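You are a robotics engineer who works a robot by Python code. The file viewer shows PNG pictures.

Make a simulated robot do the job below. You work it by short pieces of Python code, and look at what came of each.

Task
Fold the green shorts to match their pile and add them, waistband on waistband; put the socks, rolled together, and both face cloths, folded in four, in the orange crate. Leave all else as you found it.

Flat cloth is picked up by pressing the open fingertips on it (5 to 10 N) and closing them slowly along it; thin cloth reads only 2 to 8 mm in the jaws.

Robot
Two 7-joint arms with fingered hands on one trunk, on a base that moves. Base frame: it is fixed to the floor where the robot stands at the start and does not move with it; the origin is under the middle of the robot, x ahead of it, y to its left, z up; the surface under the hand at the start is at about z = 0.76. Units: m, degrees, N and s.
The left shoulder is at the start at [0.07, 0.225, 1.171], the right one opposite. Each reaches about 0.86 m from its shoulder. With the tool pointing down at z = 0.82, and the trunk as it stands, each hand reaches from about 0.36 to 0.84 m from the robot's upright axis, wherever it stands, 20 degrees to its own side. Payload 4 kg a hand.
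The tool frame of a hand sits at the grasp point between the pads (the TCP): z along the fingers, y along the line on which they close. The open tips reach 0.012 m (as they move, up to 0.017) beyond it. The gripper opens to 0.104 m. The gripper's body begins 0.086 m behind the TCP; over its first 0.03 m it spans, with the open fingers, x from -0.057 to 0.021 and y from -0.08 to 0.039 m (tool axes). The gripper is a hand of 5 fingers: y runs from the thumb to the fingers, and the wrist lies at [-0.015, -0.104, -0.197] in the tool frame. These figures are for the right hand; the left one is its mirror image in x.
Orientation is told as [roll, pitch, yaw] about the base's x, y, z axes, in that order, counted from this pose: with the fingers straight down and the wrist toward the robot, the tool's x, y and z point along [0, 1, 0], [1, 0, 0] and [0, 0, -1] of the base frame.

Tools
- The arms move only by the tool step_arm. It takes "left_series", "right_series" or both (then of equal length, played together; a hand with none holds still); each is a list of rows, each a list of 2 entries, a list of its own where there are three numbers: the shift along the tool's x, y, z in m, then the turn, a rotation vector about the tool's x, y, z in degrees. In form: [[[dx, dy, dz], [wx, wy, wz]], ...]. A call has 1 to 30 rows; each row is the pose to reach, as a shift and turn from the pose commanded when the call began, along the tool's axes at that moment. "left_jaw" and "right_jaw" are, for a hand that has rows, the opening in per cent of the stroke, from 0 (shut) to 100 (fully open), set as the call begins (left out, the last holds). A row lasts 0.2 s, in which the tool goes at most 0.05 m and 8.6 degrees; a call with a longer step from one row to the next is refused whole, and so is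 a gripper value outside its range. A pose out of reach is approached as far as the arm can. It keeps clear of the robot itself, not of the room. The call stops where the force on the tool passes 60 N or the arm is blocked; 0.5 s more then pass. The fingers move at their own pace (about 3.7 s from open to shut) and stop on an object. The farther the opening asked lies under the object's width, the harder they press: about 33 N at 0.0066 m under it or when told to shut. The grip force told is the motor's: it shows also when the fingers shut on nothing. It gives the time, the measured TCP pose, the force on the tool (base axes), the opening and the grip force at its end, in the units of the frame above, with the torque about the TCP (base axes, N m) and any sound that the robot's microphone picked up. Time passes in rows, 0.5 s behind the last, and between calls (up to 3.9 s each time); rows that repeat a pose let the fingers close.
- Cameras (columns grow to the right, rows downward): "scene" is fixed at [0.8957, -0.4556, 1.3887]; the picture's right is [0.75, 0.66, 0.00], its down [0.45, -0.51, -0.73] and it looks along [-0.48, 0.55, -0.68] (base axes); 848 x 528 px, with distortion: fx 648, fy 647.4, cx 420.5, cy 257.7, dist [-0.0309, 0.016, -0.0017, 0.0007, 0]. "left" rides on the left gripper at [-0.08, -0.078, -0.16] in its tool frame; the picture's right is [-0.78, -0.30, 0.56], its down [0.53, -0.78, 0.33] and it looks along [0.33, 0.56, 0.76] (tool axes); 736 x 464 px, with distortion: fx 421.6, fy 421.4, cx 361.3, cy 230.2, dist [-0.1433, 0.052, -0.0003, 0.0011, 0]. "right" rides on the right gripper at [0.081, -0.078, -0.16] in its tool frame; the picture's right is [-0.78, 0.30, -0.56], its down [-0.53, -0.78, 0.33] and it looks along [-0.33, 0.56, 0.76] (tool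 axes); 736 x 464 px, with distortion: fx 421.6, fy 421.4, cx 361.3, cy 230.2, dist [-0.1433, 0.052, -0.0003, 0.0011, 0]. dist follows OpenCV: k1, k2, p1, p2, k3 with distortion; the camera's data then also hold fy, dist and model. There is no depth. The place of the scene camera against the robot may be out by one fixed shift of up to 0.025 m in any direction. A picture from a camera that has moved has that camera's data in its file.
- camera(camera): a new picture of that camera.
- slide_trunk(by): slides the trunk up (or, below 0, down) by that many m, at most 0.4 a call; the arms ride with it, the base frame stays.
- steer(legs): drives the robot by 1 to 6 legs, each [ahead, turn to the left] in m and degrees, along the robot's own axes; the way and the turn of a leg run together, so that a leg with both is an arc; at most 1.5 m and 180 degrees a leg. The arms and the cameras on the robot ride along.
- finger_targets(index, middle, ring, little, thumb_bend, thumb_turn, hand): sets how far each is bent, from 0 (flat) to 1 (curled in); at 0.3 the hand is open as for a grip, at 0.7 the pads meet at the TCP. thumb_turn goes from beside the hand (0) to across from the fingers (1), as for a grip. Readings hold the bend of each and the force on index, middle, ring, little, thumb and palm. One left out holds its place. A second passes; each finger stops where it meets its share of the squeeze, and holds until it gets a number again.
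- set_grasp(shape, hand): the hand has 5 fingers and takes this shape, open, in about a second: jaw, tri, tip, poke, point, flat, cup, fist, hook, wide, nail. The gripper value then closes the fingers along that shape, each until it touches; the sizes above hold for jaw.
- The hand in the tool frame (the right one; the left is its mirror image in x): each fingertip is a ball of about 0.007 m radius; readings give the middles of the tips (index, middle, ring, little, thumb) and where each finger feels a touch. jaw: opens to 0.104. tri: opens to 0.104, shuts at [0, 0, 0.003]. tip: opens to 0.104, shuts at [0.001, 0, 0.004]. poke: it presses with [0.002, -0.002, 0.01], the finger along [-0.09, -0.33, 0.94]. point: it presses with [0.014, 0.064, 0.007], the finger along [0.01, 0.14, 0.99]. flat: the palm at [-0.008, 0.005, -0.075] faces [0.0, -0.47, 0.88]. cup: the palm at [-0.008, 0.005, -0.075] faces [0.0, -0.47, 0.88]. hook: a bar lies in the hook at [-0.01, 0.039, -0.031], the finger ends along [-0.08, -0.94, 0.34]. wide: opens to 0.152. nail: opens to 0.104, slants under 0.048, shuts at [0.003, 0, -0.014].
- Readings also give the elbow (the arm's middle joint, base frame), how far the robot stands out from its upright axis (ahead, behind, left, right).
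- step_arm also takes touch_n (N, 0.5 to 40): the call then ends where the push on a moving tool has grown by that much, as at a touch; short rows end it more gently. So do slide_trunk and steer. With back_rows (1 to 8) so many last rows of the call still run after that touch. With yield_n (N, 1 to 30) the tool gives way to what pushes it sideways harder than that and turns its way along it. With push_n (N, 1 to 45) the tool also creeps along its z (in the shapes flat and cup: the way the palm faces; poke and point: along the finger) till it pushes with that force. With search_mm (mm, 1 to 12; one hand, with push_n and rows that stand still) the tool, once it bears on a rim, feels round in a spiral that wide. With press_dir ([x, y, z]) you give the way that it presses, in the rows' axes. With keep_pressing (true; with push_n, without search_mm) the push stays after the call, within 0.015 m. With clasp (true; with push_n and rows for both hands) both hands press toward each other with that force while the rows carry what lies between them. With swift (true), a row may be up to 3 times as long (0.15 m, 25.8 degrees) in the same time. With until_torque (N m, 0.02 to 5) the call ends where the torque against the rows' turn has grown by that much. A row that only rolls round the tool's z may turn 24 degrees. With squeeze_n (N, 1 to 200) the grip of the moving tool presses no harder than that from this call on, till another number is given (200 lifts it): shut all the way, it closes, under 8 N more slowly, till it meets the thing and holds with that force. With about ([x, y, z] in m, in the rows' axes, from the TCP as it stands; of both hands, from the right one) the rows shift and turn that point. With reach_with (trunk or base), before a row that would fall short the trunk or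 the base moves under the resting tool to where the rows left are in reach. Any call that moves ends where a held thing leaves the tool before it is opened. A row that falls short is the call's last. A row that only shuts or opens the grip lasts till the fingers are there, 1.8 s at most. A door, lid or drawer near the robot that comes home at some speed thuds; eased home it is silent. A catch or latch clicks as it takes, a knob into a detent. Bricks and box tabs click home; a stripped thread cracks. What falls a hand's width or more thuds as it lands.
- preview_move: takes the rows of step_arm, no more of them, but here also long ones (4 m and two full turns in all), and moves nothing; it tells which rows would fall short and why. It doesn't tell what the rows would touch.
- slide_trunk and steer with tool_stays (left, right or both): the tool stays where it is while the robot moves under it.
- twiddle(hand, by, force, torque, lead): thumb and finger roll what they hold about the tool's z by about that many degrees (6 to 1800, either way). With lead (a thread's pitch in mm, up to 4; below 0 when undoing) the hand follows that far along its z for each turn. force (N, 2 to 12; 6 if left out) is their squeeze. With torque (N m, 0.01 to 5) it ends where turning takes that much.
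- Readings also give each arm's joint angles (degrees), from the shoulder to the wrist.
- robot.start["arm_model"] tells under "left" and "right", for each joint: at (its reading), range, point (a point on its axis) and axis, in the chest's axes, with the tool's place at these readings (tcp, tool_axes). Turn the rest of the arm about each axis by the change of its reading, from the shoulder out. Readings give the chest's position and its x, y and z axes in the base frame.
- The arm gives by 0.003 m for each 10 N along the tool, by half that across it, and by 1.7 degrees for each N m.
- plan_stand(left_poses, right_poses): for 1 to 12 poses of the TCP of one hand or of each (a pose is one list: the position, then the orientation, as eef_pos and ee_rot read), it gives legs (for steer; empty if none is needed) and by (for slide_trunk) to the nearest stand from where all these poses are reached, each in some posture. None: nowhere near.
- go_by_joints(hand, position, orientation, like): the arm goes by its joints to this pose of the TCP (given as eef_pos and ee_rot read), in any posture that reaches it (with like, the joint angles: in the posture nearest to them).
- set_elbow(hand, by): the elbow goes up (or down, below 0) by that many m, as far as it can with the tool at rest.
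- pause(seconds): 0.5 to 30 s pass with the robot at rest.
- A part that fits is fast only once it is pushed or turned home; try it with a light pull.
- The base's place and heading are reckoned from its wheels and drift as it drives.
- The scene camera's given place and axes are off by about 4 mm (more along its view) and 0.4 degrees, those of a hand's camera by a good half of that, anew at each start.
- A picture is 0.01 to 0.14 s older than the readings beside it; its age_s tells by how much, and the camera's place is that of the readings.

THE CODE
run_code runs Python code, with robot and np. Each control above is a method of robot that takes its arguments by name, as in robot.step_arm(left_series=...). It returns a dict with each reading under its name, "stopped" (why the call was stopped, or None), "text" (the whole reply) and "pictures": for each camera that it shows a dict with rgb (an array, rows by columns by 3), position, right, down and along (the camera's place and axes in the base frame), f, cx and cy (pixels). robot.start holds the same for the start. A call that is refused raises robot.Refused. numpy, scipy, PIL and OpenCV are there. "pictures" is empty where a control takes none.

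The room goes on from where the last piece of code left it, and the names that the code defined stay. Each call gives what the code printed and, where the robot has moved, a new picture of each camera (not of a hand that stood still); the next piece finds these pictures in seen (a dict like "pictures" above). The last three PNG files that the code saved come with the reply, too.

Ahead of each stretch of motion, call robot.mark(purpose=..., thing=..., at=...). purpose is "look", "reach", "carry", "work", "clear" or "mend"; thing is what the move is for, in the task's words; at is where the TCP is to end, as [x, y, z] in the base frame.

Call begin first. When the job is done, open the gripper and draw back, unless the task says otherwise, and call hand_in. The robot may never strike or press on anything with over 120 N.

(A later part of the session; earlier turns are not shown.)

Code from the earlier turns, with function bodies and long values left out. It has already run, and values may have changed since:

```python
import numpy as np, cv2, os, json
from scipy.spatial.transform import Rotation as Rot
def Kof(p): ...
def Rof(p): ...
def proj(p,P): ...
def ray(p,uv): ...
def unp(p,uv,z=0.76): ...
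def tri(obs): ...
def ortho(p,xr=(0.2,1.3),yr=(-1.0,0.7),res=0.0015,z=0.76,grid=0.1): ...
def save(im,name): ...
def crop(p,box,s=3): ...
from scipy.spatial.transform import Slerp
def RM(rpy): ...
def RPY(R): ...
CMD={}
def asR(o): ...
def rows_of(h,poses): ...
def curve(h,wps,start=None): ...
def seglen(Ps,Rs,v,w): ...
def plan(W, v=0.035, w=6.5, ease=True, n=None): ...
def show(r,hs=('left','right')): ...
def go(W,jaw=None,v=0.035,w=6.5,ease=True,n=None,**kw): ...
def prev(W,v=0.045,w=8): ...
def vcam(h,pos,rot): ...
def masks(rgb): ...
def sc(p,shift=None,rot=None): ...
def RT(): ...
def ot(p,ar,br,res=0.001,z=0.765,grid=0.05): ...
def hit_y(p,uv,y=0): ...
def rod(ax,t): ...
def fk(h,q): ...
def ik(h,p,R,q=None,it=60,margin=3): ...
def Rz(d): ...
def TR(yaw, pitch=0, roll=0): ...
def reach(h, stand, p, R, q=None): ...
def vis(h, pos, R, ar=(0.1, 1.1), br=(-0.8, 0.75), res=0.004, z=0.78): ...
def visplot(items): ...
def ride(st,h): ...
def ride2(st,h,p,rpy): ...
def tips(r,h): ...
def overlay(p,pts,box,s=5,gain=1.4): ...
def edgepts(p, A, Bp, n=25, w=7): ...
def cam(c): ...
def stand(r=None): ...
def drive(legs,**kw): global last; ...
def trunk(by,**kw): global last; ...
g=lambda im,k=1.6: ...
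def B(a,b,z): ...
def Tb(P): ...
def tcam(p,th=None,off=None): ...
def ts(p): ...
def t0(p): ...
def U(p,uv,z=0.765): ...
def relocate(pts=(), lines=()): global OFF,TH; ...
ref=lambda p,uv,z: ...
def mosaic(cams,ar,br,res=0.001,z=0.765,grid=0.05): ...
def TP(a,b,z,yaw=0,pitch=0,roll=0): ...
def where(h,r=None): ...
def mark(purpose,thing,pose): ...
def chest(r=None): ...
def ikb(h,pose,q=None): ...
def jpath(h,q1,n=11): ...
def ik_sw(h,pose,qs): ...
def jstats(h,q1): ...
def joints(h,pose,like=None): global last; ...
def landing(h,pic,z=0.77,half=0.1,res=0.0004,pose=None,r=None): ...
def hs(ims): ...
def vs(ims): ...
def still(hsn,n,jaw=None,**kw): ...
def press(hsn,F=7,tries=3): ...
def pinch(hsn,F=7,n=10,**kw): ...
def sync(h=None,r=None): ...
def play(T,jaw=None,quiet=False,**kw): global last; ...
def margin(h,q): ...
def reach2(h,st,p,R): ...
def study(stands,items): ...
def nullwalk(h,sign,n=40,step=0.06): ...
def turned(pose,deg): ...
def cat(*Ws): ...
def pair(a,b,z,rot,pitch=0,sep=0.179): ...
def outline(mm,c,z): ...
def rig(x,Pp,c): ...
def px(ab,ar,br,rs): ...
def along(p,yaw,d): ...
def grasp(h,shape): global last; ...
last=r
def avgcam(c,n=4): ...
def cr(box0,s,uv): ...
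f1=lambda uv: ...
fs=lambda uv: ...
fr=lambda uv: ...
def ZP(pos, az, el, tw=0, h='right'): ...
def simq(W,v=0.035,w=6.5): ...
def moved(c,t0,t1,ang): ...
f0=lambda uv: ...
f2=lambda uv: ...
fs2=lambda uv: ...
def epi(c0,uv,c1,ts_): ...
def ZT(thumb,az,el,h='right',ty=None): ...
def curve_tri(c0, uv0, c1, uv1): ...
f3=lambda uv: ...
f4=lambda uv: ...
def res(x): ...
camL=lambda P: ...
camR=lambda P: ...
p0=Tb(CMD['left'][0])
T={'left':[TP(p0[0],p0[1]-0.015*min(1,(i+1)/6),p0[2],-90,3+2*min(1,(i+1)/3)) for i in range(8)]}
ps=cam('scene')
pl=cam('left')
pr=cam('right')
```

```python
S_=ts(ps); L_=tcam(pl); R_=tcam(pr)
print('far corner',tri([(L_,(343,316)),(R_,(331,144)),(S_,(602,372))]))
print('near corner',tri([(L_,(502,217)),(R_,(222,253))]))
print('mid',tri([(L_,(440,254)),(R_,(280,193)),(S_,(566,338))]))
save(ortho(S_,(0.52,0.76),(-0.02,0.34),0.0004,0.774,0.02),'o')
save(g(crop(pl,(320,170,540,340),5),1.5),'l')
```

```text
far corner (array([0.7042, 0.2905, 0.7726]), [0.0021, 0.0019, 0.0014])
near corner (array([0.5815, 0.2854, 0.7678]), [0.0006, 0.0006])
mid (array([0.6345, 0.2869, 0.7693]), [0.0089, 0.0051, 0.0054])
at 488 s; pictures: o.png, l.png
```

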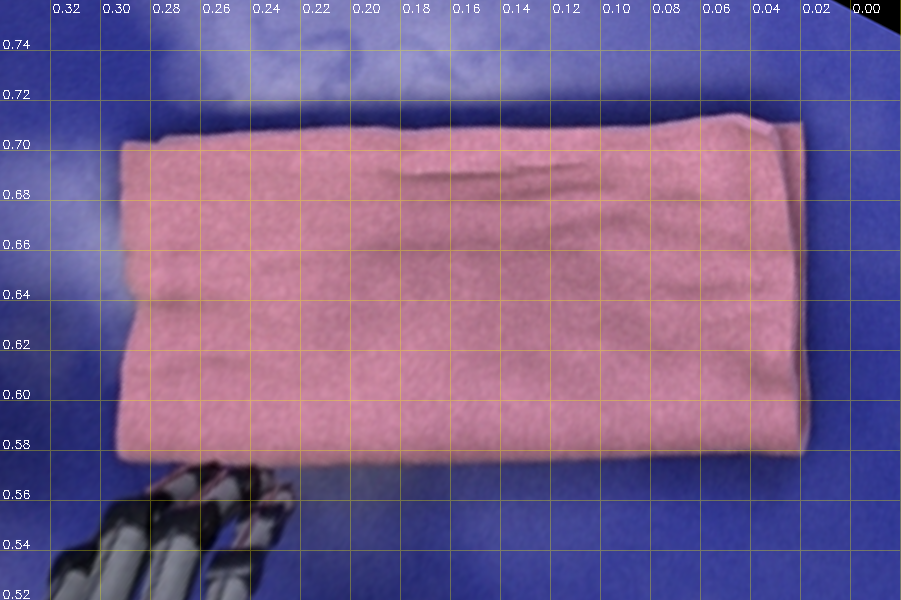

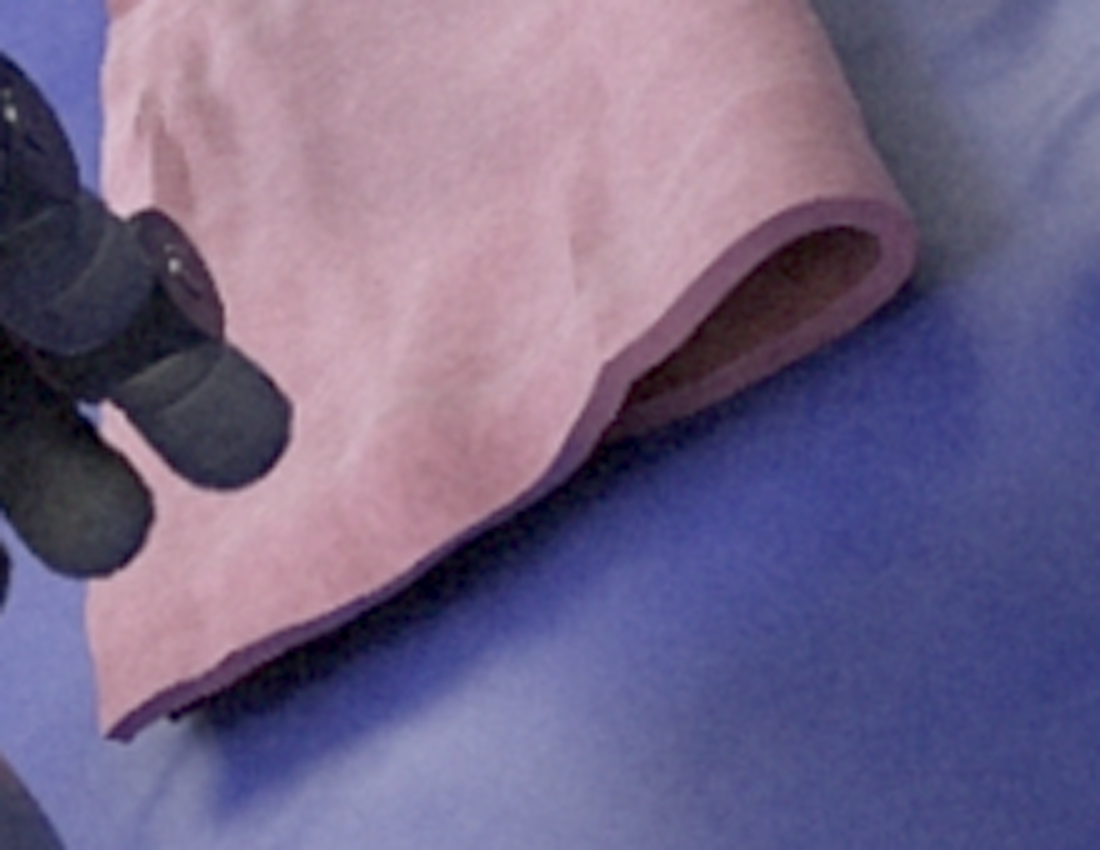

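```python
mark('mend','pink face cloth',TP(0.585,0.258,0.83))
r=go({'right':[TP(0.584,0.255,0.80,12,5),TP(0.586,0.257,0.777,12,5)]},v=0.02)
press(['right'],6)
p0=Tb(CMD['right'][0])
T={'right':[TP(p0[0]+0.008*min(1,(i+1)/6),p0[1]+0.002*min(1,(i+1)/6),p0[2],12,5) for i in range(8)]}
r=play(T,jaw={'right':0},push_n=6)
r=go({'right':[TP(0.594,0.258,0.797,12,18),TP(0.586,0.257,0.825,12,45)]},v=0.02,w=7)
ps=cam('scene'); pl=cam('left'); pr=cam('right')
save(g(crop(pl,(300,100,580,360),4),1.5),'l')
```

```text
right [0.5864 0.2564 0.7772] [-0.3 -5.2 11.9] F [0.8, -1.4, 1.3] gap 0.034 q [40.3, -11.0, -88.5, 66.5, -1.8, -71.5, 81.9]
t 489.8 stopped None
press [5.6] [0.7744]
right [0.5937 0.2584 0.7766] [-0.1 -4.7 11.9] F [2.1, -3.4, 7.5] gap 0.0 q [40.7, -11.7, -87.6, 64.4, -0.9, -70.1, 80.9]
t 493.3 stopped None
right [0.5863 0.2572 0.826 ] [  0.6 -44.8  11.8] F [-0.4, -3.9, 2.5] gap 0.0 q [31.2, -8.9, -98.1, 67.5, -51.3, -77.9, 104.8]
t 495.7 stopped None
at 496 s; pictures: scene, right, l.png
```

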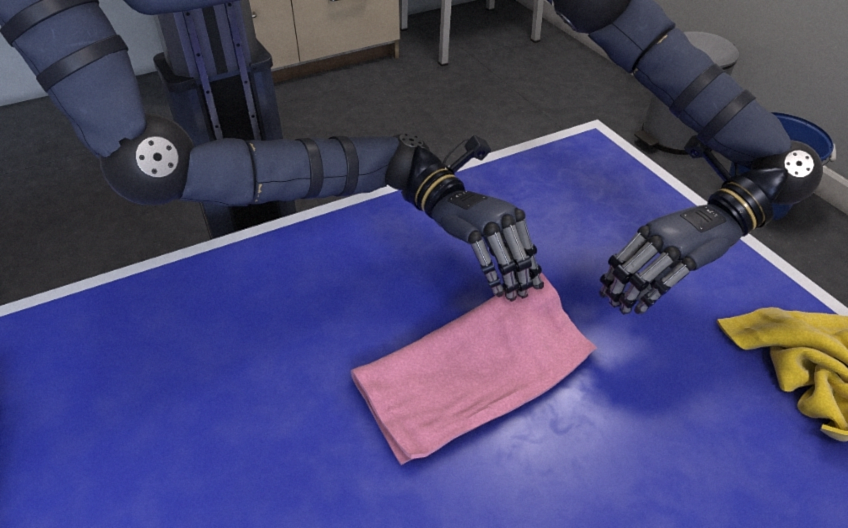

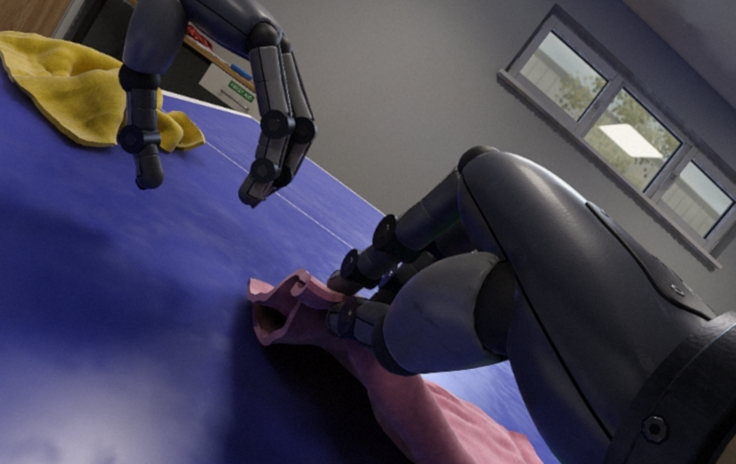

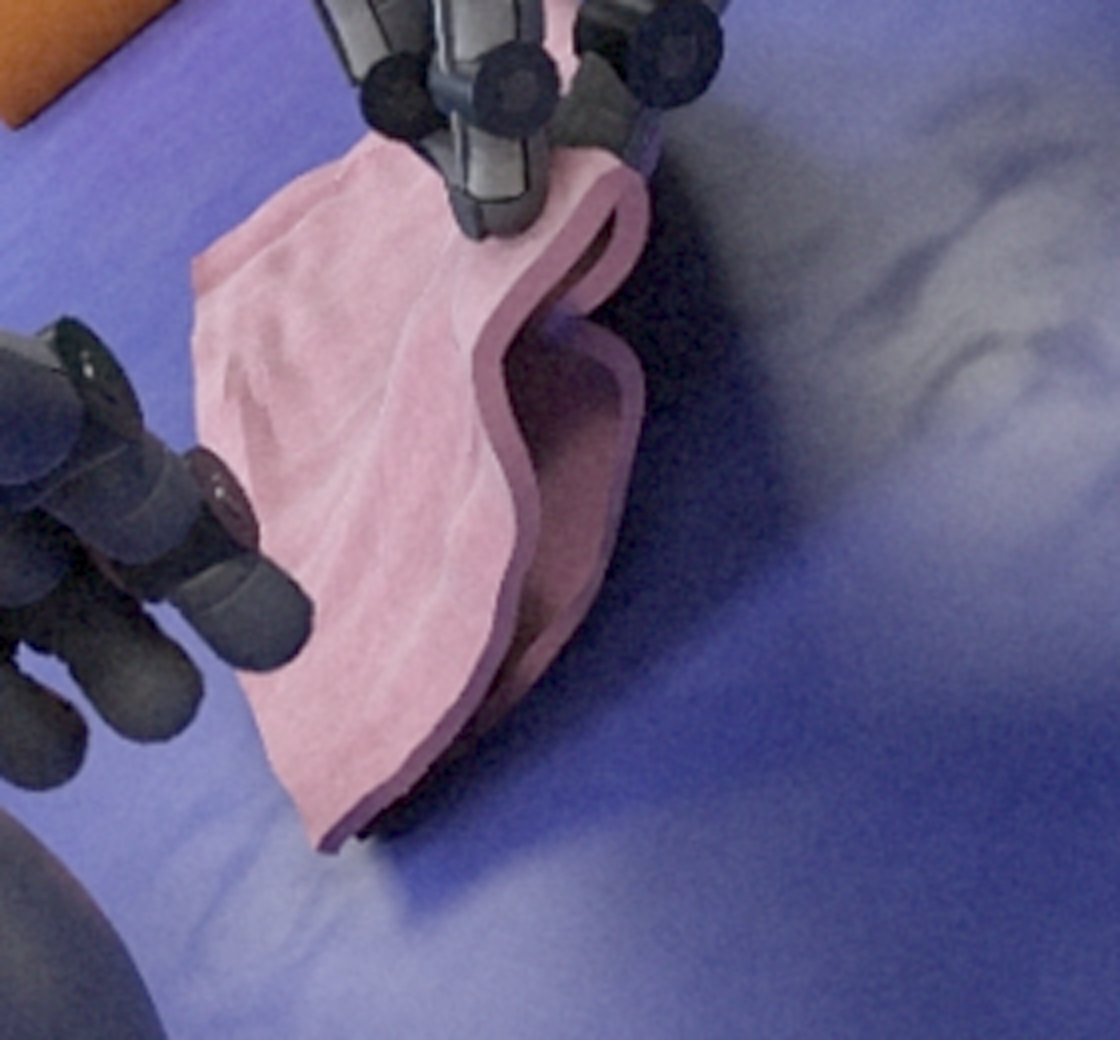

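```python
S_=ts(ps); L_=tcam(pl); R_=tcam(pr)
save(g(crop(pr,(230,240,400,380),6),1.6),'r')
fl=lambda uv: cr((300,100),4,uv)
print('far corner',tri([(L_,fl((325,850))),(S_,(595,349))]),tri([(L_,fl((325,850))),(R_,(250,280))]))
print('crease',tri([(L_,fl((625,170))),(R_,(302,270))]))
print('low bulge',tri([(L_,fl((635,370))),(R_,(263,344))]))
def onb(c,uv,b):
    d=ray(c,uv)[0]; o=c['position']; return (o+d*(b-o[1])/d[1]).round(3)
for u in [(635,370),(625,470),(605,570),(565,640),(510,710),(370,835)]: print(u,[onb(L_,fl(u),b) for b in (0.28,0.29)],proj(R_,onb(L_,fl(u),0.285)[None]).round(0))
for u in [(490,350),(525,500),(495,640),(420,760),(325,850)]: print(u,[onb(L_,fl(u),b) for b in (0.29,0.30)])
save(ortho(S_,(0.52,0.76),(-0.02,0.34),0.0004,0.774,0.02),'o')
```

```text
far corner (array([0.6724, 0.3072, 0.7701]), [0.0018, 0.0018]) (array([0.6753, 0.3058, 0.7696]), [0.0013, 0.0013])
crease (array([0.5782, 0.2883, 0.8281]), [0.0011, 0.0011])
low bulge (array([0.5921, 0.2785, 0.7886]), [0.006, 0.006])
(635, 370) [array([0.594, 0.28 , 0.796]), array([0.593, 0.29 , 0.801])] [[274. 314.]]
(625, 470) [array([0.605, 0.28 , 0.782]), array([0.603, 0.29 , 0.788])] [[264. 325.]]
(605, 570) [array([0.617, 0.28 , 0.768]), array([0.615, 0.29 , 0.775])] [[255. 335.]]
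(565, 640) [array([0.63, 0.28, 0.76]), array([0.627, 0.29 , 0.768])] [[253. 334.]]
(510, 710) [array([0.645, 0.28 , 0.754]), array([0.642, 0.29 , 0.761])] [[253. 331.]]
(370, 835) [array([0.681, 0.28 , 0.746]), array([0.676, 0.29 , 0.754])] [[259. 318.]]
(490, 350) [array([0.608, 0.29 , 0.817]), array([0.606, 0.3  , 0.822])]
(525, 500) [array([0.618, 0.29 , 0.793]), array([0.615, 0.3  , 0.799])]
(495, 640) [array([0.636, 0.29 , 0.775]), array([0.633, 0.3  , 0.781])]
(420, 760) [array([0.659, 0.29 , 0.762]), array([0.655, 0.3  , 0.769])]
(325, 850) [array([0.684, 0.29 , 0.756]), array([0.678, 0.3  , 0.764])]
at 496 s; pictures: r.png, o.png
```

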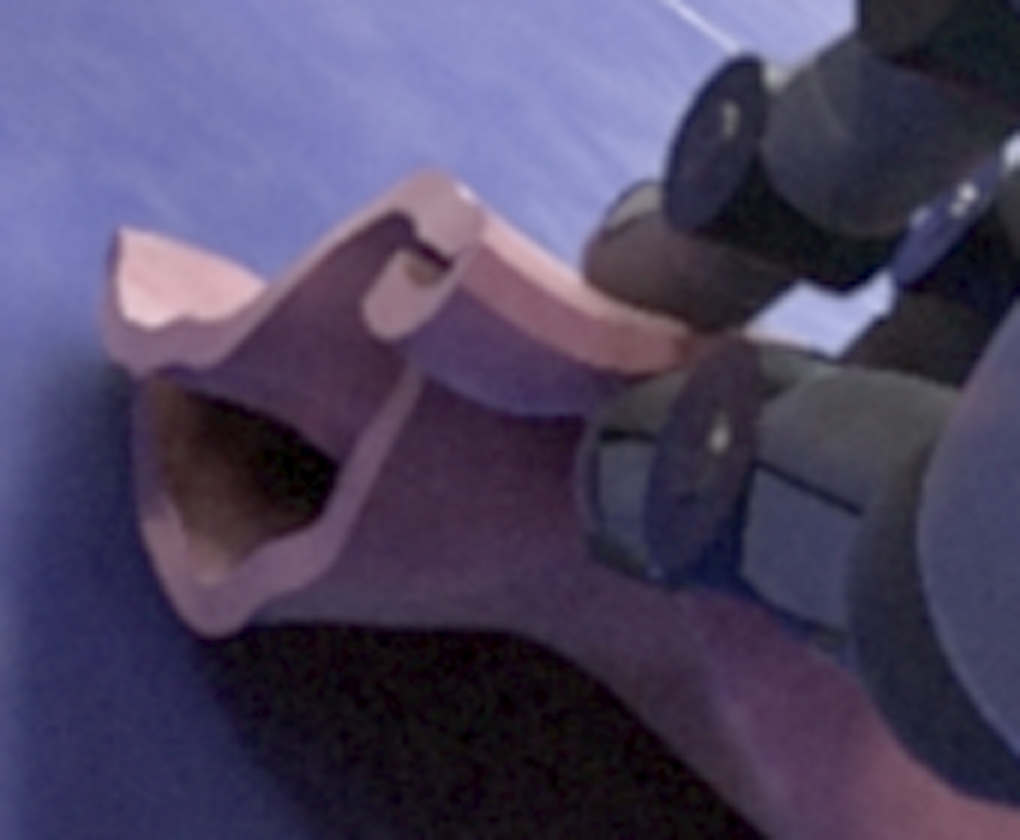

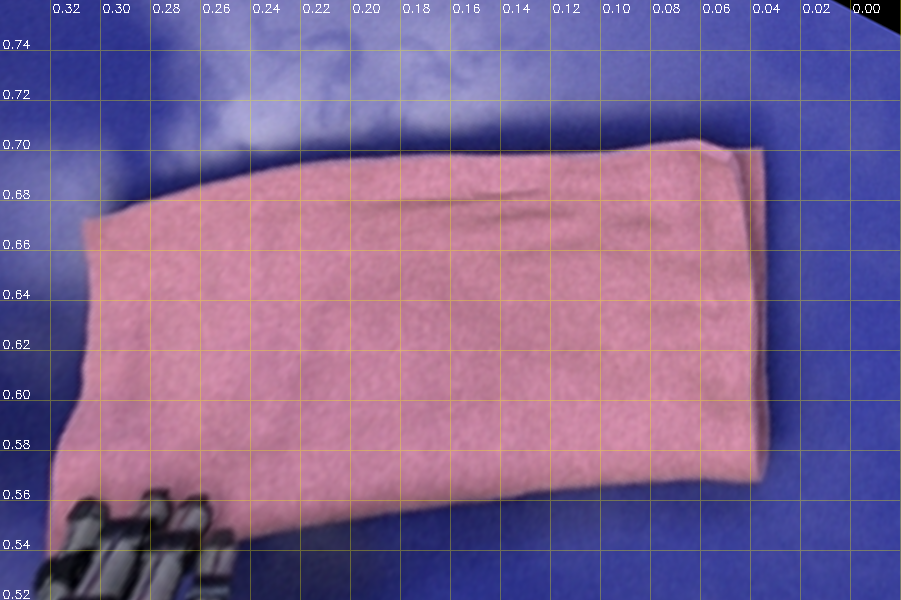

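```python
PRr=TP(0.603,0.257,0.868,12,45)
PLl=ZP((0.622,0.352,0.862),-90,40,20,'left')
Wm={'left':[PLl],'right':[PRr]}
simq(Wm,0.03,7.5)
print(ik_sw('left',ZP((0.622,0.27,0.81),-90,40,20,'left'),[30,30,-40,70,60,-70,-20]))
r=prev(Wm)
if 'fall short' not in r['text']:
    mark('mend','pink face cloth',TP(0.622,0.27,0.81))
    r=go(Wm,jaw={'left':52},v=0.03,w=7.5)
    ps=cam('scene'); pl=cam('left'); pr=cam('right')
    save(g(crop(pl,(300,100,640,420),3),1.5),'l')
```

```text
left 0 [0.647 0.36  0.817] [  43.   32.  -34.   29.  111.  -94. -116.] 0.0
left 3 [0.64  0.358 0.829] [ 33.  37. -29.  42. 118. -86. -95.] 0.0
left 6 [0.632 0.355 0.843] [ 22.  41. -24.  56. 124. -73. -73.] 0.0
left 9 [0.625 0.353 0.857] [ 12.  47. -21.  71. 127. -57. -52.] 0.0
left 11 [0.622 0.352 0.862] [  8.  49. -21.  76. 128. -50. -44.] 0.0
right 0 [0.587 0.257 0.827] [ 31.  -9. -98.  68. -51. -78. 105.] 0.0
right 3 [0.591 0.257 0.839] [ 32.  -8. -97.  70. -50. -78. 103.] 0.0
right 6 [0.596 0.257 0.851] [ 33.  -8. -96.  72. -49. -79. 101.] 0.0
right 9 [0.601 0.257 0.863] [ 34.  -7. -96.  74. -48. -79.  99.] 0.0
right 11 [0.603 0.257 0.868] [ 34.  -7. -95.  75. -48. -79.  98.] 0.0
(array([  4.1962,  29.9041, -10.0621,  76.0666, 104.4661, -51.9538, -39.8911]), np.float64(6.860560371769373e-17))
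every row is in reach
left fingertips at the last pose, as now bent (base frame): [[0.741, 0.106, 0.872], [0.75, 0.115, 0.86], [0.76, 0.124, 0.851], [0.772, 0.138, 0.849], [0.694, 0.142, 0.852]]
right fingertips at the last pose, as now bent (base frame): [[0.68, 0.05, 0.87], [0.673, 0.03, 0.868], [0.667, 0.017, 0.867], [0.658, 0.004, 0.879], [0.668, 0.046, 0.862]]
left [0.6221 0.3521 0.8623] [-47.9 -15.3 -13.2] F [-1.5, 1.2, -1.1] gap 0.0532 q [8.3, 49.7, -22.1, 76.4, 129.1, -48.9, -45.0]
right [0.6031 0.2568 0.8683] [ -0.2 -45.2  12.1] F [-1.6, -1.2, 0.7] gap 0.0 q [29.4, -7.1, -89.1, 74.6, -54.2, -75.2, 94.8]
t 498.5 stopped None
at 499 s; pictures: scene, right, left, l.png
```

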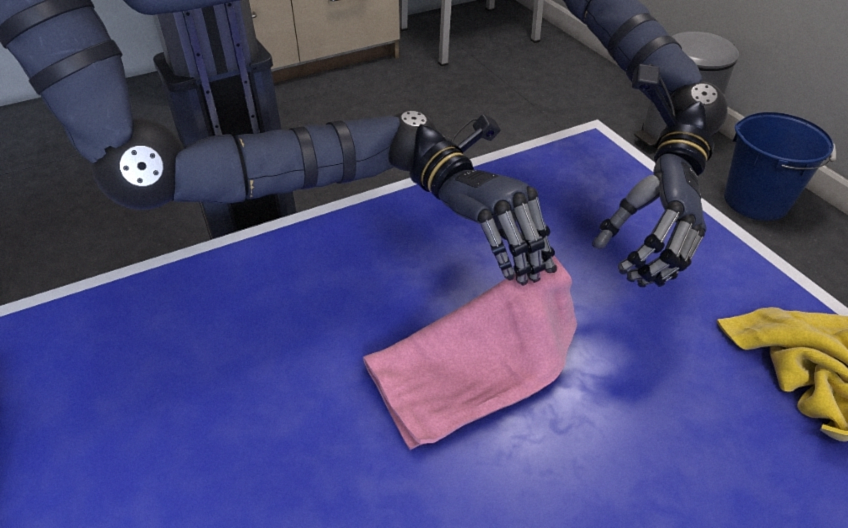

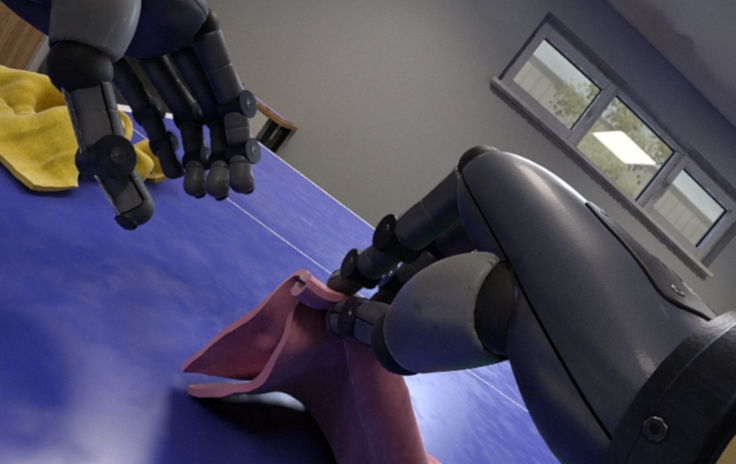

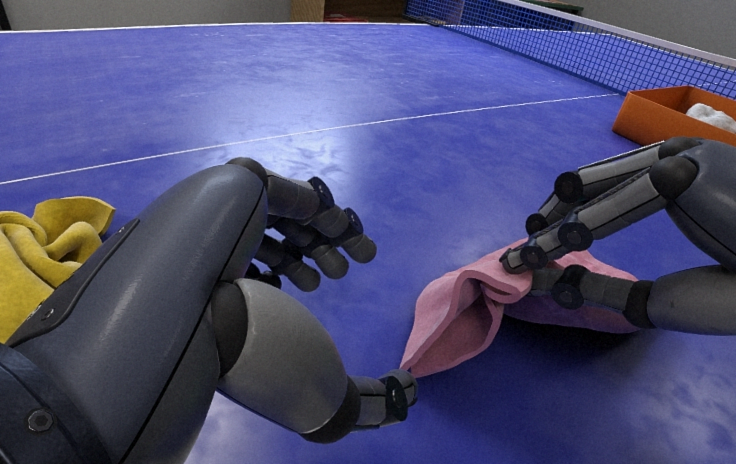

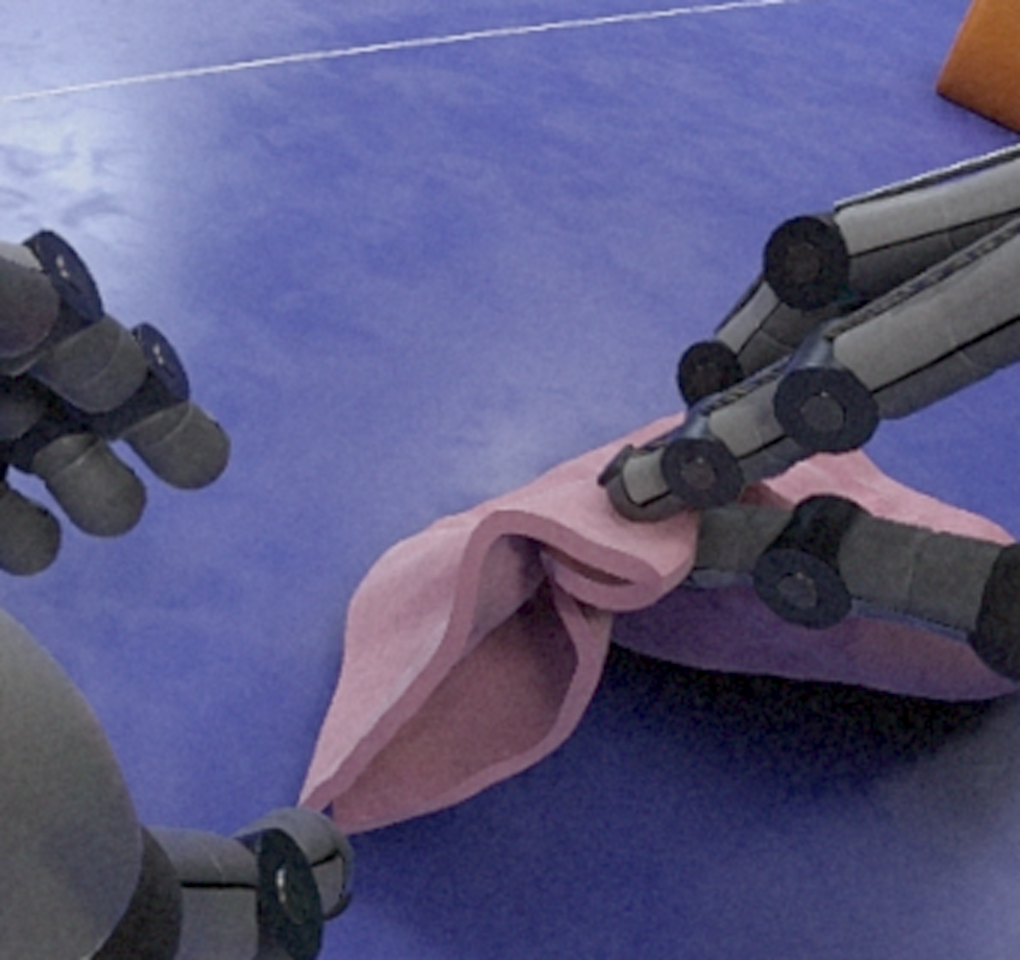

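```python
S_=ts(ps); L_=tcam(pl); R_=tcam(pr)
save(g(crop(pr,(160,250,400,420),4),1.6),'r')
fl=lambda uv: cr((300,100),3,uv)
upR=[(300,272),(275,292),(250,314),(225,333),(200,354),(184,369)]
loR=[(297,296),(288,325),(276,355),(264,378),(250,387),(220,390),(190,392)]
print('upper',curve_tri(L_,[fl(u) for u in [(490,520),(465,580),(450,650),(400,715),(350,770),(310,812)]],R_,upR).round(3))
print('lower',curve_tri(L_,[fl(u) for u in [(560,600),(590,650),(575,710),(540,755),(470,790),(400,815),(338,832)]],R_,loR).round(3))
save(ortho(S_,(0.50,0.76),(0.02,0.38),0.0004,0.774,0.02),'o')
```

```text
upper [[0.625 0.286 0.856 0.052]
 [0.624 0.29  0.843 0.312]
 [0.619 0.293 0.829 0.445]
 [0.622 0.298 0.81  0.541]
 [0.626 0.302 0.789 0.281]
 [0.63  0.305 0.771 2.618]]
lower [[0.611 0.277 0.843 0.066]
 [0.602 0.275 0.837 0.228]
 [0.601 0.271 0.818 0.049]
 [0.602 0.274 0.804 0.377]
 [0.609 0.283 0.79  0.207]
 [0.618 0.29  0.775 0.308]
 [0.628 0.296 0.761 6.698]]
at 499 s; pictures: r.png, o.png
```

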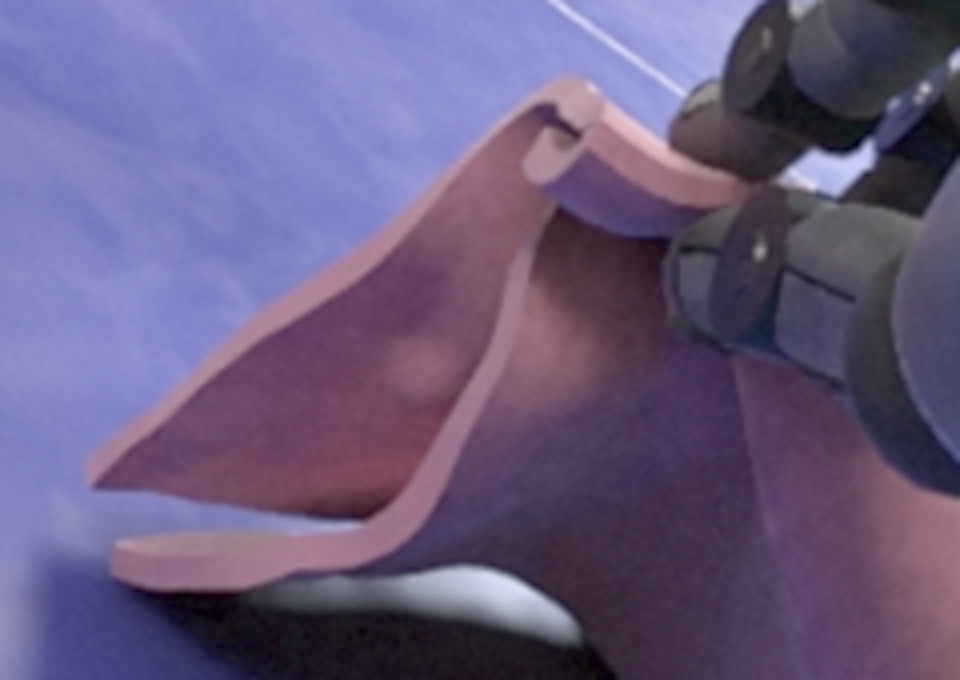

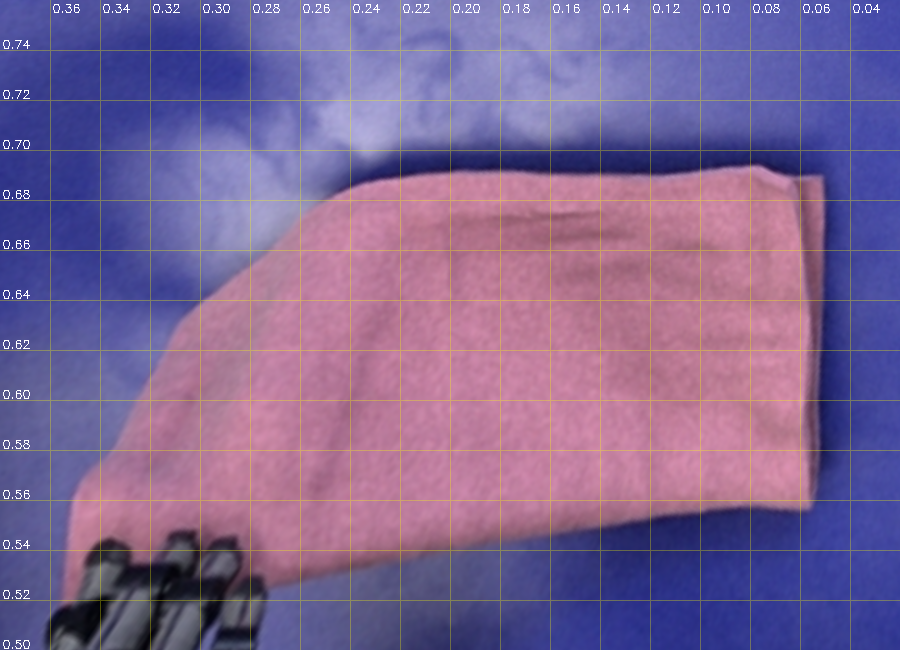

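```python
def hmodel(h,P,gap=0.0):
    y=gap/2+0.007
    S=[('cam',(0.081,-0.078,-0.16),0.028),('arm',(0.04,-0.085,-0.165),0.015),('wrist',(-0.015,-0.104,-0.197),0.042),('flange',(-0.015,-0.07,-0.15),0.038),
       ('palm1',(0.0,-0.02,-0.10),0.028),('palm2',(-0.034,-0.02,-0.10),0.028),('kn1',(0.008,0.02,-0.075),0.017),('kn2',(-0.02,0.02,-0.075),0.017),('kn3',(-0.045,0.015,-0.08),0.015),
       ('pip1',(0.008,0.03+y/2,-0.035),0.012),('pip3',(-0.028,0.03+y/2,-0.035),0.012),('pip4',(-0.045,0.028+y/2,-0.045),0.012),
       ('th0',(0,-0.052,-0.075),0.02),('th1',(0,-0.02-y*0.7,-0.03),0.012),('th',(0,-y,0.003),0.008),('i',(0.006,y,0.004),0.008),('m',(-0.011,y,0.004),0.008),('r',(-0.028,y,0),0.008),('l',(-0.043,y,-0.012),0.008)]
    m=np.array([1 if h=='right' else -1,1,1])
    return [(n,P[0]+asR(P[1])@(np.array(p)*m),r) for n,p,r in S]
def clear(PL,PR,gl=0,gr=0):
    A=hmodel('left',PL,gl); Bq=hmodel('right',PR,gr)
    d=min((round(np.linalg.norm(a[1]-b[1])-a[2]-b[2],3),a[0],b[0]) for a in A for b in Bq)
    return d,min((round(a[1][2]-a[2],3),a[0]) for a in A),min((round(a[1][2]-a[2],3),a[0]) for a in Bq)
for az,el,tw in ((-90,40,20),(-80,40,10),(-75,40,10),(-70,40,0),(-70,30,0),(-75,30,10),(-65,30,0)):
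    P=ZP((0.618,0.267,0.815),az,el,tw,'left'); print(az,el,tw,clear(P,CMD['right'],0.053),ik_sw('left',P,last['left_joint angles'])[0].round(0))
```

```text
-90 40 20 ((np.float64(0.032), 'kn1', 'i'), (np.float64(0.793), 'l'), (np.float64(0.853), 'th')) [  8.  41. -28.  78. 124. -40. -46.]
-80 40 10 ((np.float64(0.033), 'kn1', 'i'), (np.float64(0.787), 'l'), (np.float64(0.853), 'th')) [  5.  49. -37.  90. 118. -15. -22.]
-75 40 10 ((np.float64(0.031), 'th1', 'th1'), (np.float64(0.787), 'l'), (np.float64(0.853), 'th')) [  6.  51. -42.  93. 117.  -6. -18.]
-70 40 0 ((np.float64(0.021), 'th1', 'th1'), (np.float64(0.782), 'l'), (np.float64(0.853), 'th')) [ 28.  59. -75.  99. 139.  17. -15.]
-70 30 0 ((np.float64(0.026), 'th1', 'th1'), (np.float64(0.776), 'l'), (np.float64(0.853), 'th')) [  0.  47. -36.  93. 127.  -3. -17.]
-75 30 10 ((np.float64(0.036), 'th1', 'th1'), (np.float64(0.781), 'l'), (np.float64(0.853), 'th')) [ -3.  39. -23.  86. 129. -22. -37.]
-65 30 0 ((np.float64(0.021), 'wrist', 'cam'), (np.float64(0.776), 'l'), (np.float64(0.853), 'th')) [ -1.  48. -38.  96. 129.   5. -18.]
at 499 s; pictures: none, as the robot has not moved
```

```python
W=[ZP((0.617,0.295,0.830),-87,37,16,'left'),ZP((0.617,0.270,0.817),-85,35,14,'left'),ZP((0.626,0.255,0.812),-85,35,14,'left')]
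print([clear(w,CMD['right'],0.053)[:2] for w in W])
r=go({'left':W},v=0.018)
pl=cam('left'); pr=cam('right')
save(g(crop(pl,(260,180,580,440),3),1.5),'l'); save(g(crop(pr,(100,200,420,464),3),1.6),'r')
```

```text
[((np.float64(0.037), 'i', 'i'), (np.float64(0.804), 'l')), ((np.float64(0.039), 'pip1', 'i'), (np.float64(0.788), 'l')), ((np.float64(0.03), 'kn1', 'i'), (np.float64(0.783), 'l'))]
left [0.6256 0.2549 0.8129] [-54.2 -11.3  -3.3] F [-3.0, 2.0, 1.1] gap 0.0532 q [5.7, 40.3, -28.7, 80.5, 125.2, -31.7, -38.6]
t 500.9 stopped None
at 501 s; pictures: scene, left, l.png, r.png
```

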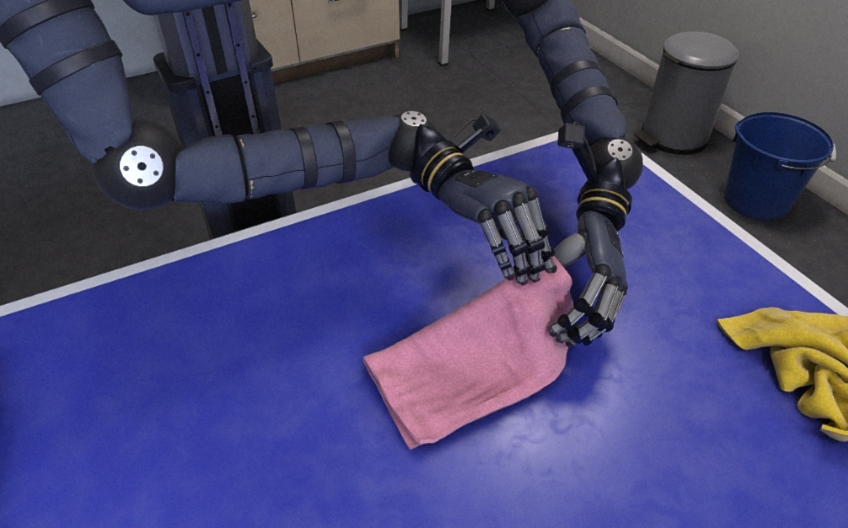

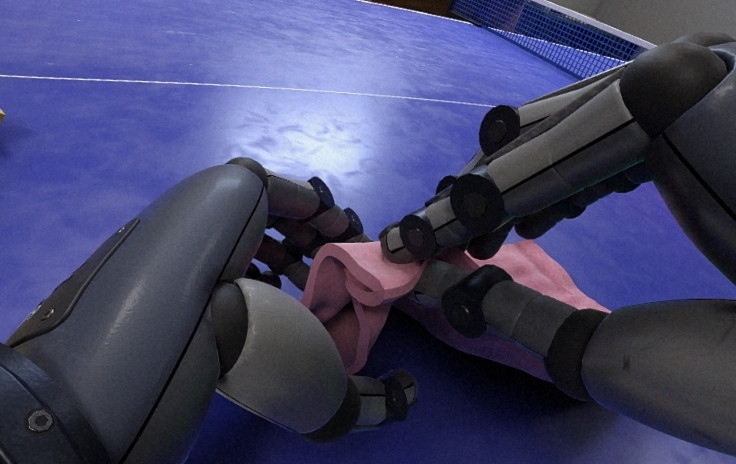

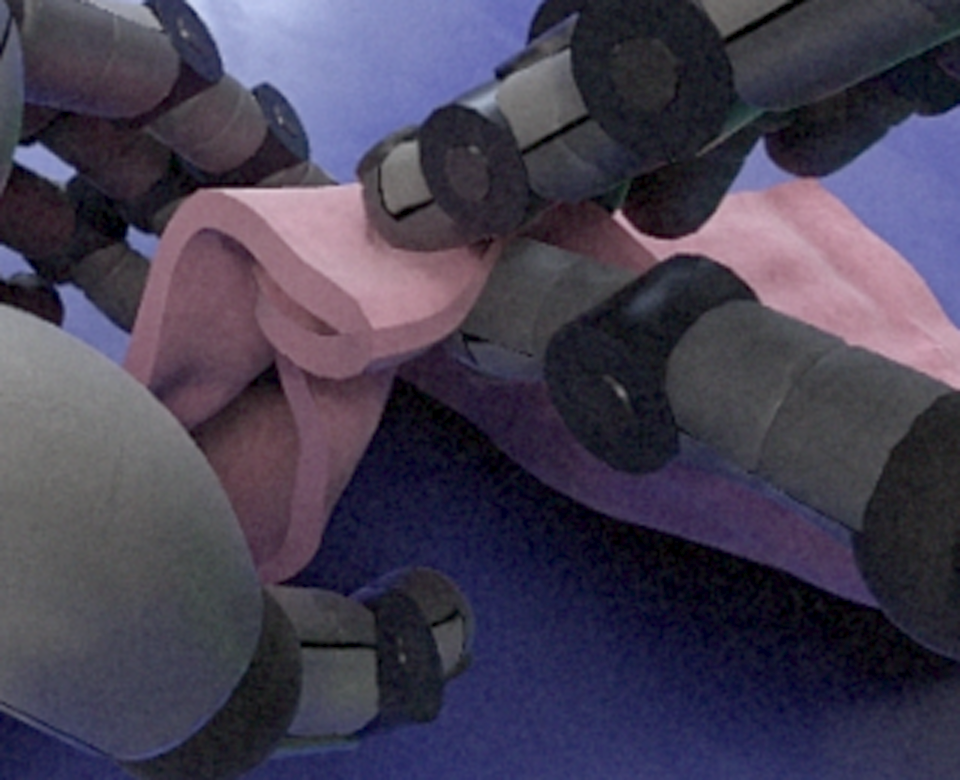

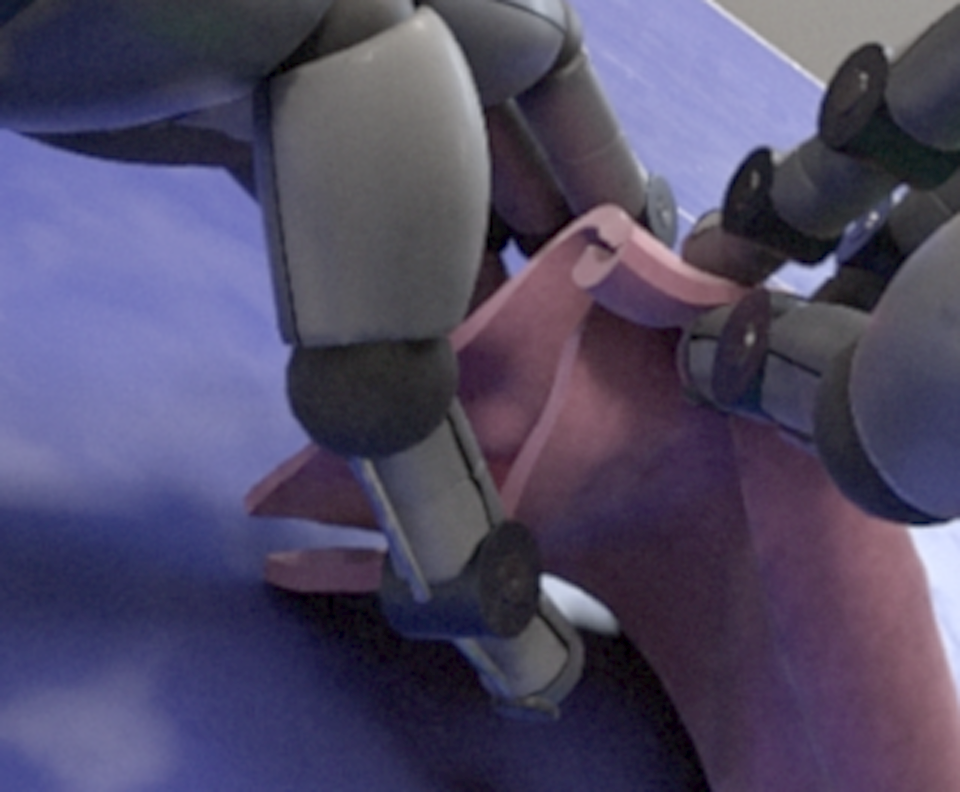

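```python
r=still(['left'],9,jaw={'left':0})
print(last['left_fingertips'],last['left_finger_force'])
pl=cam('left'); pr=cam('right')
save(g(crop(pl,(260,180,580,440),3),1.5),'l'); save(g(crop(pr,(100,200,420,464),3),1.6),'r')
```

```text
left [0.6258 0.255  0.8126] [-54.2 -11.3  -3.3] F [-3.0, 1.6, 1.6] gap 0.0 q [5.7, 40.3, -28.7, 80.4, 125.2, -31.7, -38.7]
t 505.3 stopped None
[[-0.0063, 0.0064, 0.0056], [0.0146, 0.0053, 0.0036], [0.0262, -0.0001, -0.0003], [0.0425, 0.0019, -0.0124], [0.0001, -0.0094, 0.0029]] 33.0
at 505 s; pictures: scene, left, l.png, r.png
```

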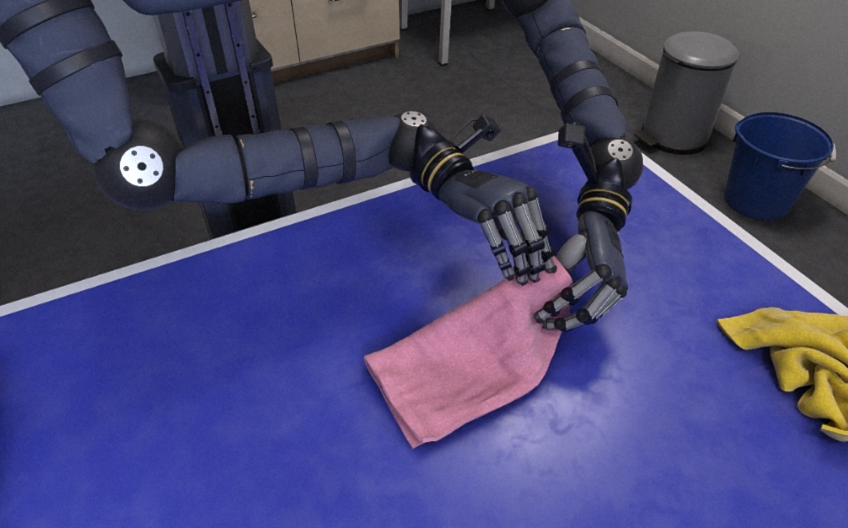

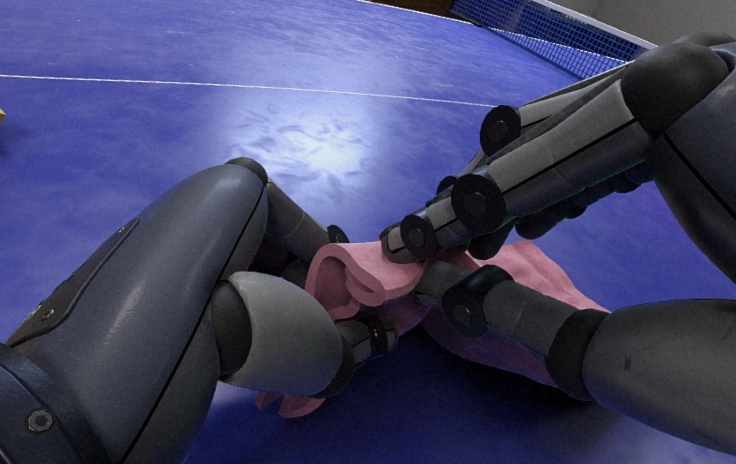

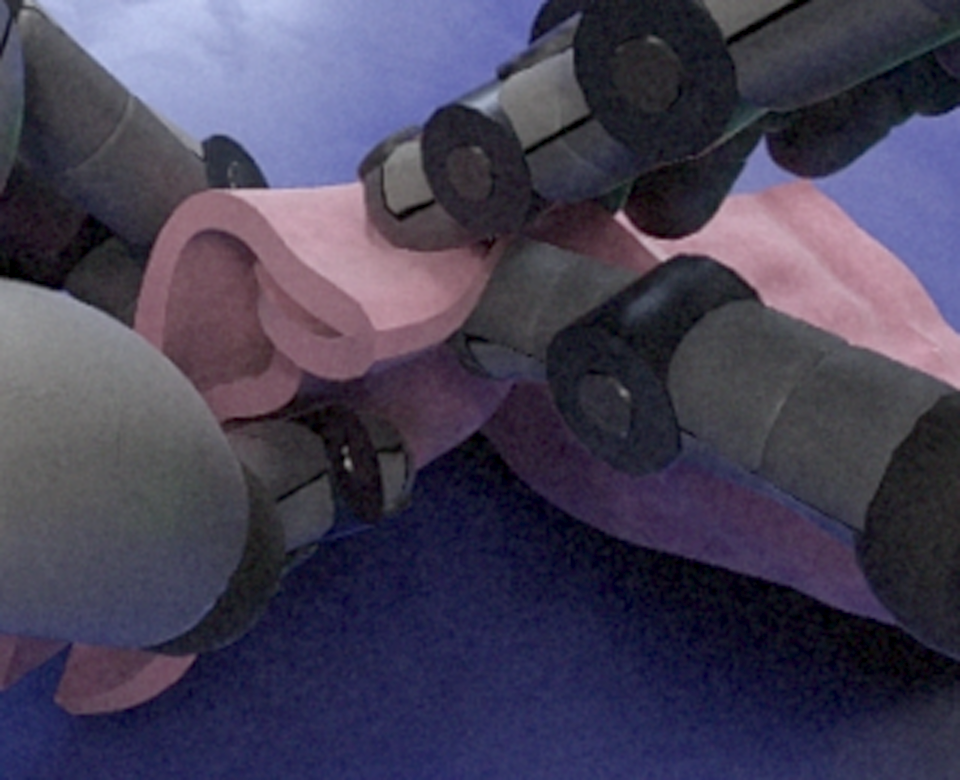

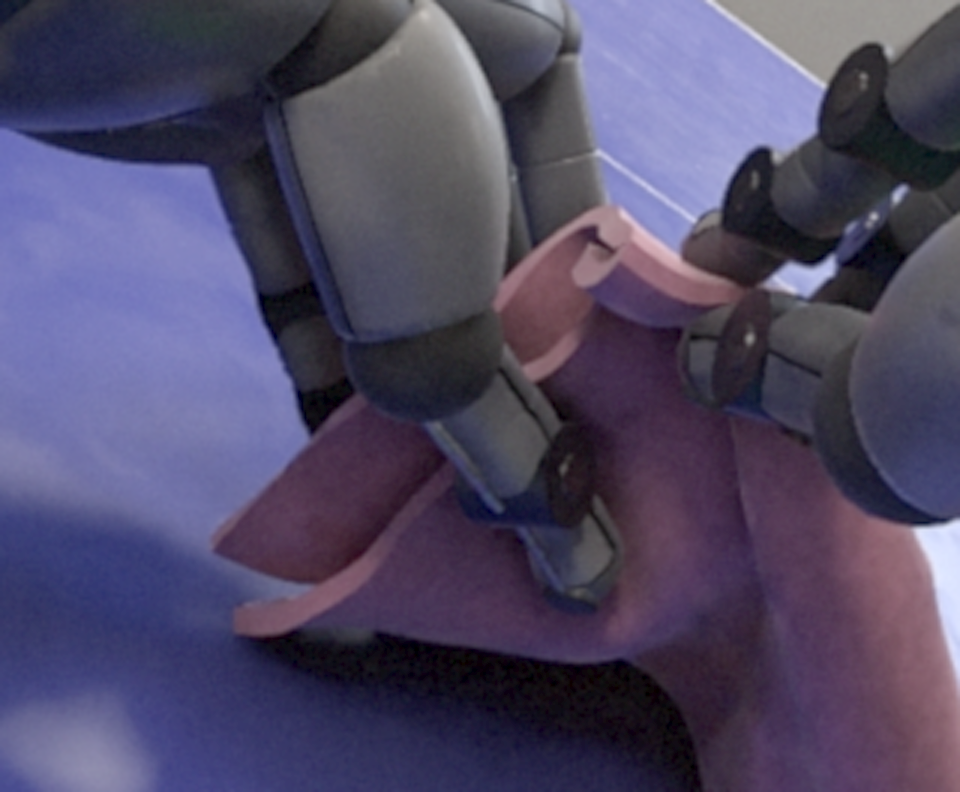

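```python
def CP(a,b,z,yaw,pitch,th):
    p,R=TP(a,b,z,yaw,pitch); return (p,R@Rot.from_euler('y',th,degrees=True).as_matrix())
mark('work','pink face cloth',TP(0.623,0.10,0.80))
r=still(['right'],4,jaw={'right':30})
Rh=Slerp([0,1],Rot.from_matrix([CMD['left'][1],CP(0,0,0,-90,25,18)[1]]))
WL=[(B(0.626,0.256,0.814),Rh(0.03).as_matrix()),(B(0.626,0.262,0.822),Rh(0.35).as_matrix()),CP(0.623,0.268,0.828,-90,25,18)]
WR=[TP(0.572,0.243,0.897,12,43),TP(0.55,0.13,0.915,25,28),TP(0.58,-0.12,0.90,55,5)]
T=plan({'left':WL,'right':WR},0.04,7.5)
print([clear(a_,b_,0,0.03)[0][0] for a_,b_ in zip(T['left'],T['right'])])
simq({'left':WL,'right':WR},0.04,7.5)
r=prev({'left':WL,'right':WR})
```

```text
right [0.6029 0.2567 0.8681] [ -0.2 -45.2  12.1] F [-1.3, -1.2, 1.3] gap 0.0329 q [29.4, -7.1, -89.1, 74.7, -54.2, -75.2, 94.8]
t 506.9 stopped None
[np.float64(0.032), np.float64(0.057), np.float64(0.077), np.float64(0.098), np.float64(0.116), np.float64(0.134), np.float64(0.152), np.float64(0.172), np.float64(0.194), np.float64(0.218), np.float64(0.24), np.float64(0.263), np.float64(0.289), np.float64(0.309), np.float64(0.318)]
left 0 [0.626 0.255 0.813] [  6.  40. -29.  80. 125. -32. -39.] 0.0
left 3 [0.626 0.259 0.818] [  8.  39. -26.  78. 124. -40. -53.] 0.0
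left 6 [0.626 0.263 0.823] [ 10.  39. -25.  76. 121. -49. -70.] 0.0
left 9 [0.625 0.266 0.826] [ 13.  39. -25.  76. 117. -56. -86.] 0.0
left 12 [0.623 0.268 0.828] [  15.   40.  -27.   78.  112.  -61. -101.] 0.0
left 14 [0.623 0.268 0.828] [  16.   40.  -27.   79.  110.  -62. -106.] 0.0
right 0 [0.592 0.253 0.879] [ 29.  -6. -89.  79. -53. -77.  92.] 0.0
right 3 [0.552 0.197 0.91 ] [ 28.   7. -87. 105. -41. -79.  77.] 0.0
right 6 [0.55  0.102 0.915] [ 33.  28. -83. 124. -20. -71.  68.] 0.0
right 9 [0.555 0.011 0.913] [ 43.  49. -83. 130.   3. -53.  59.] 0.0
right 12 [ 0.57  -0.084  0.905] [ 60.  65. -94. 124.  36. -31.  33.] 0.0
right 14 [ 0.58 -0.12  0.9 ] [  69.   67. -103.  119.   57.  -26.   12.] 0.0
every row is in reach
left fingertips at the last pose, as now bent (base frame): [[0.686, 0.042, 0.825], [0.705, 0.039, 0.831], [0.718, 0.043, 0.836], [0.731, 0.044, 0.851], [0.696, 0.055, 0.821]]
right fingertips at the last pose, as now bent (base frame): [[0.537, -0.284, 0.899], [0.547, -0.298, 0.899], [0.557, -0.311, 0.903], [0.565, -0.323, 0.916], [0.502, -0.316, 0.896]]
at 507 s; pictures: scene, right
```

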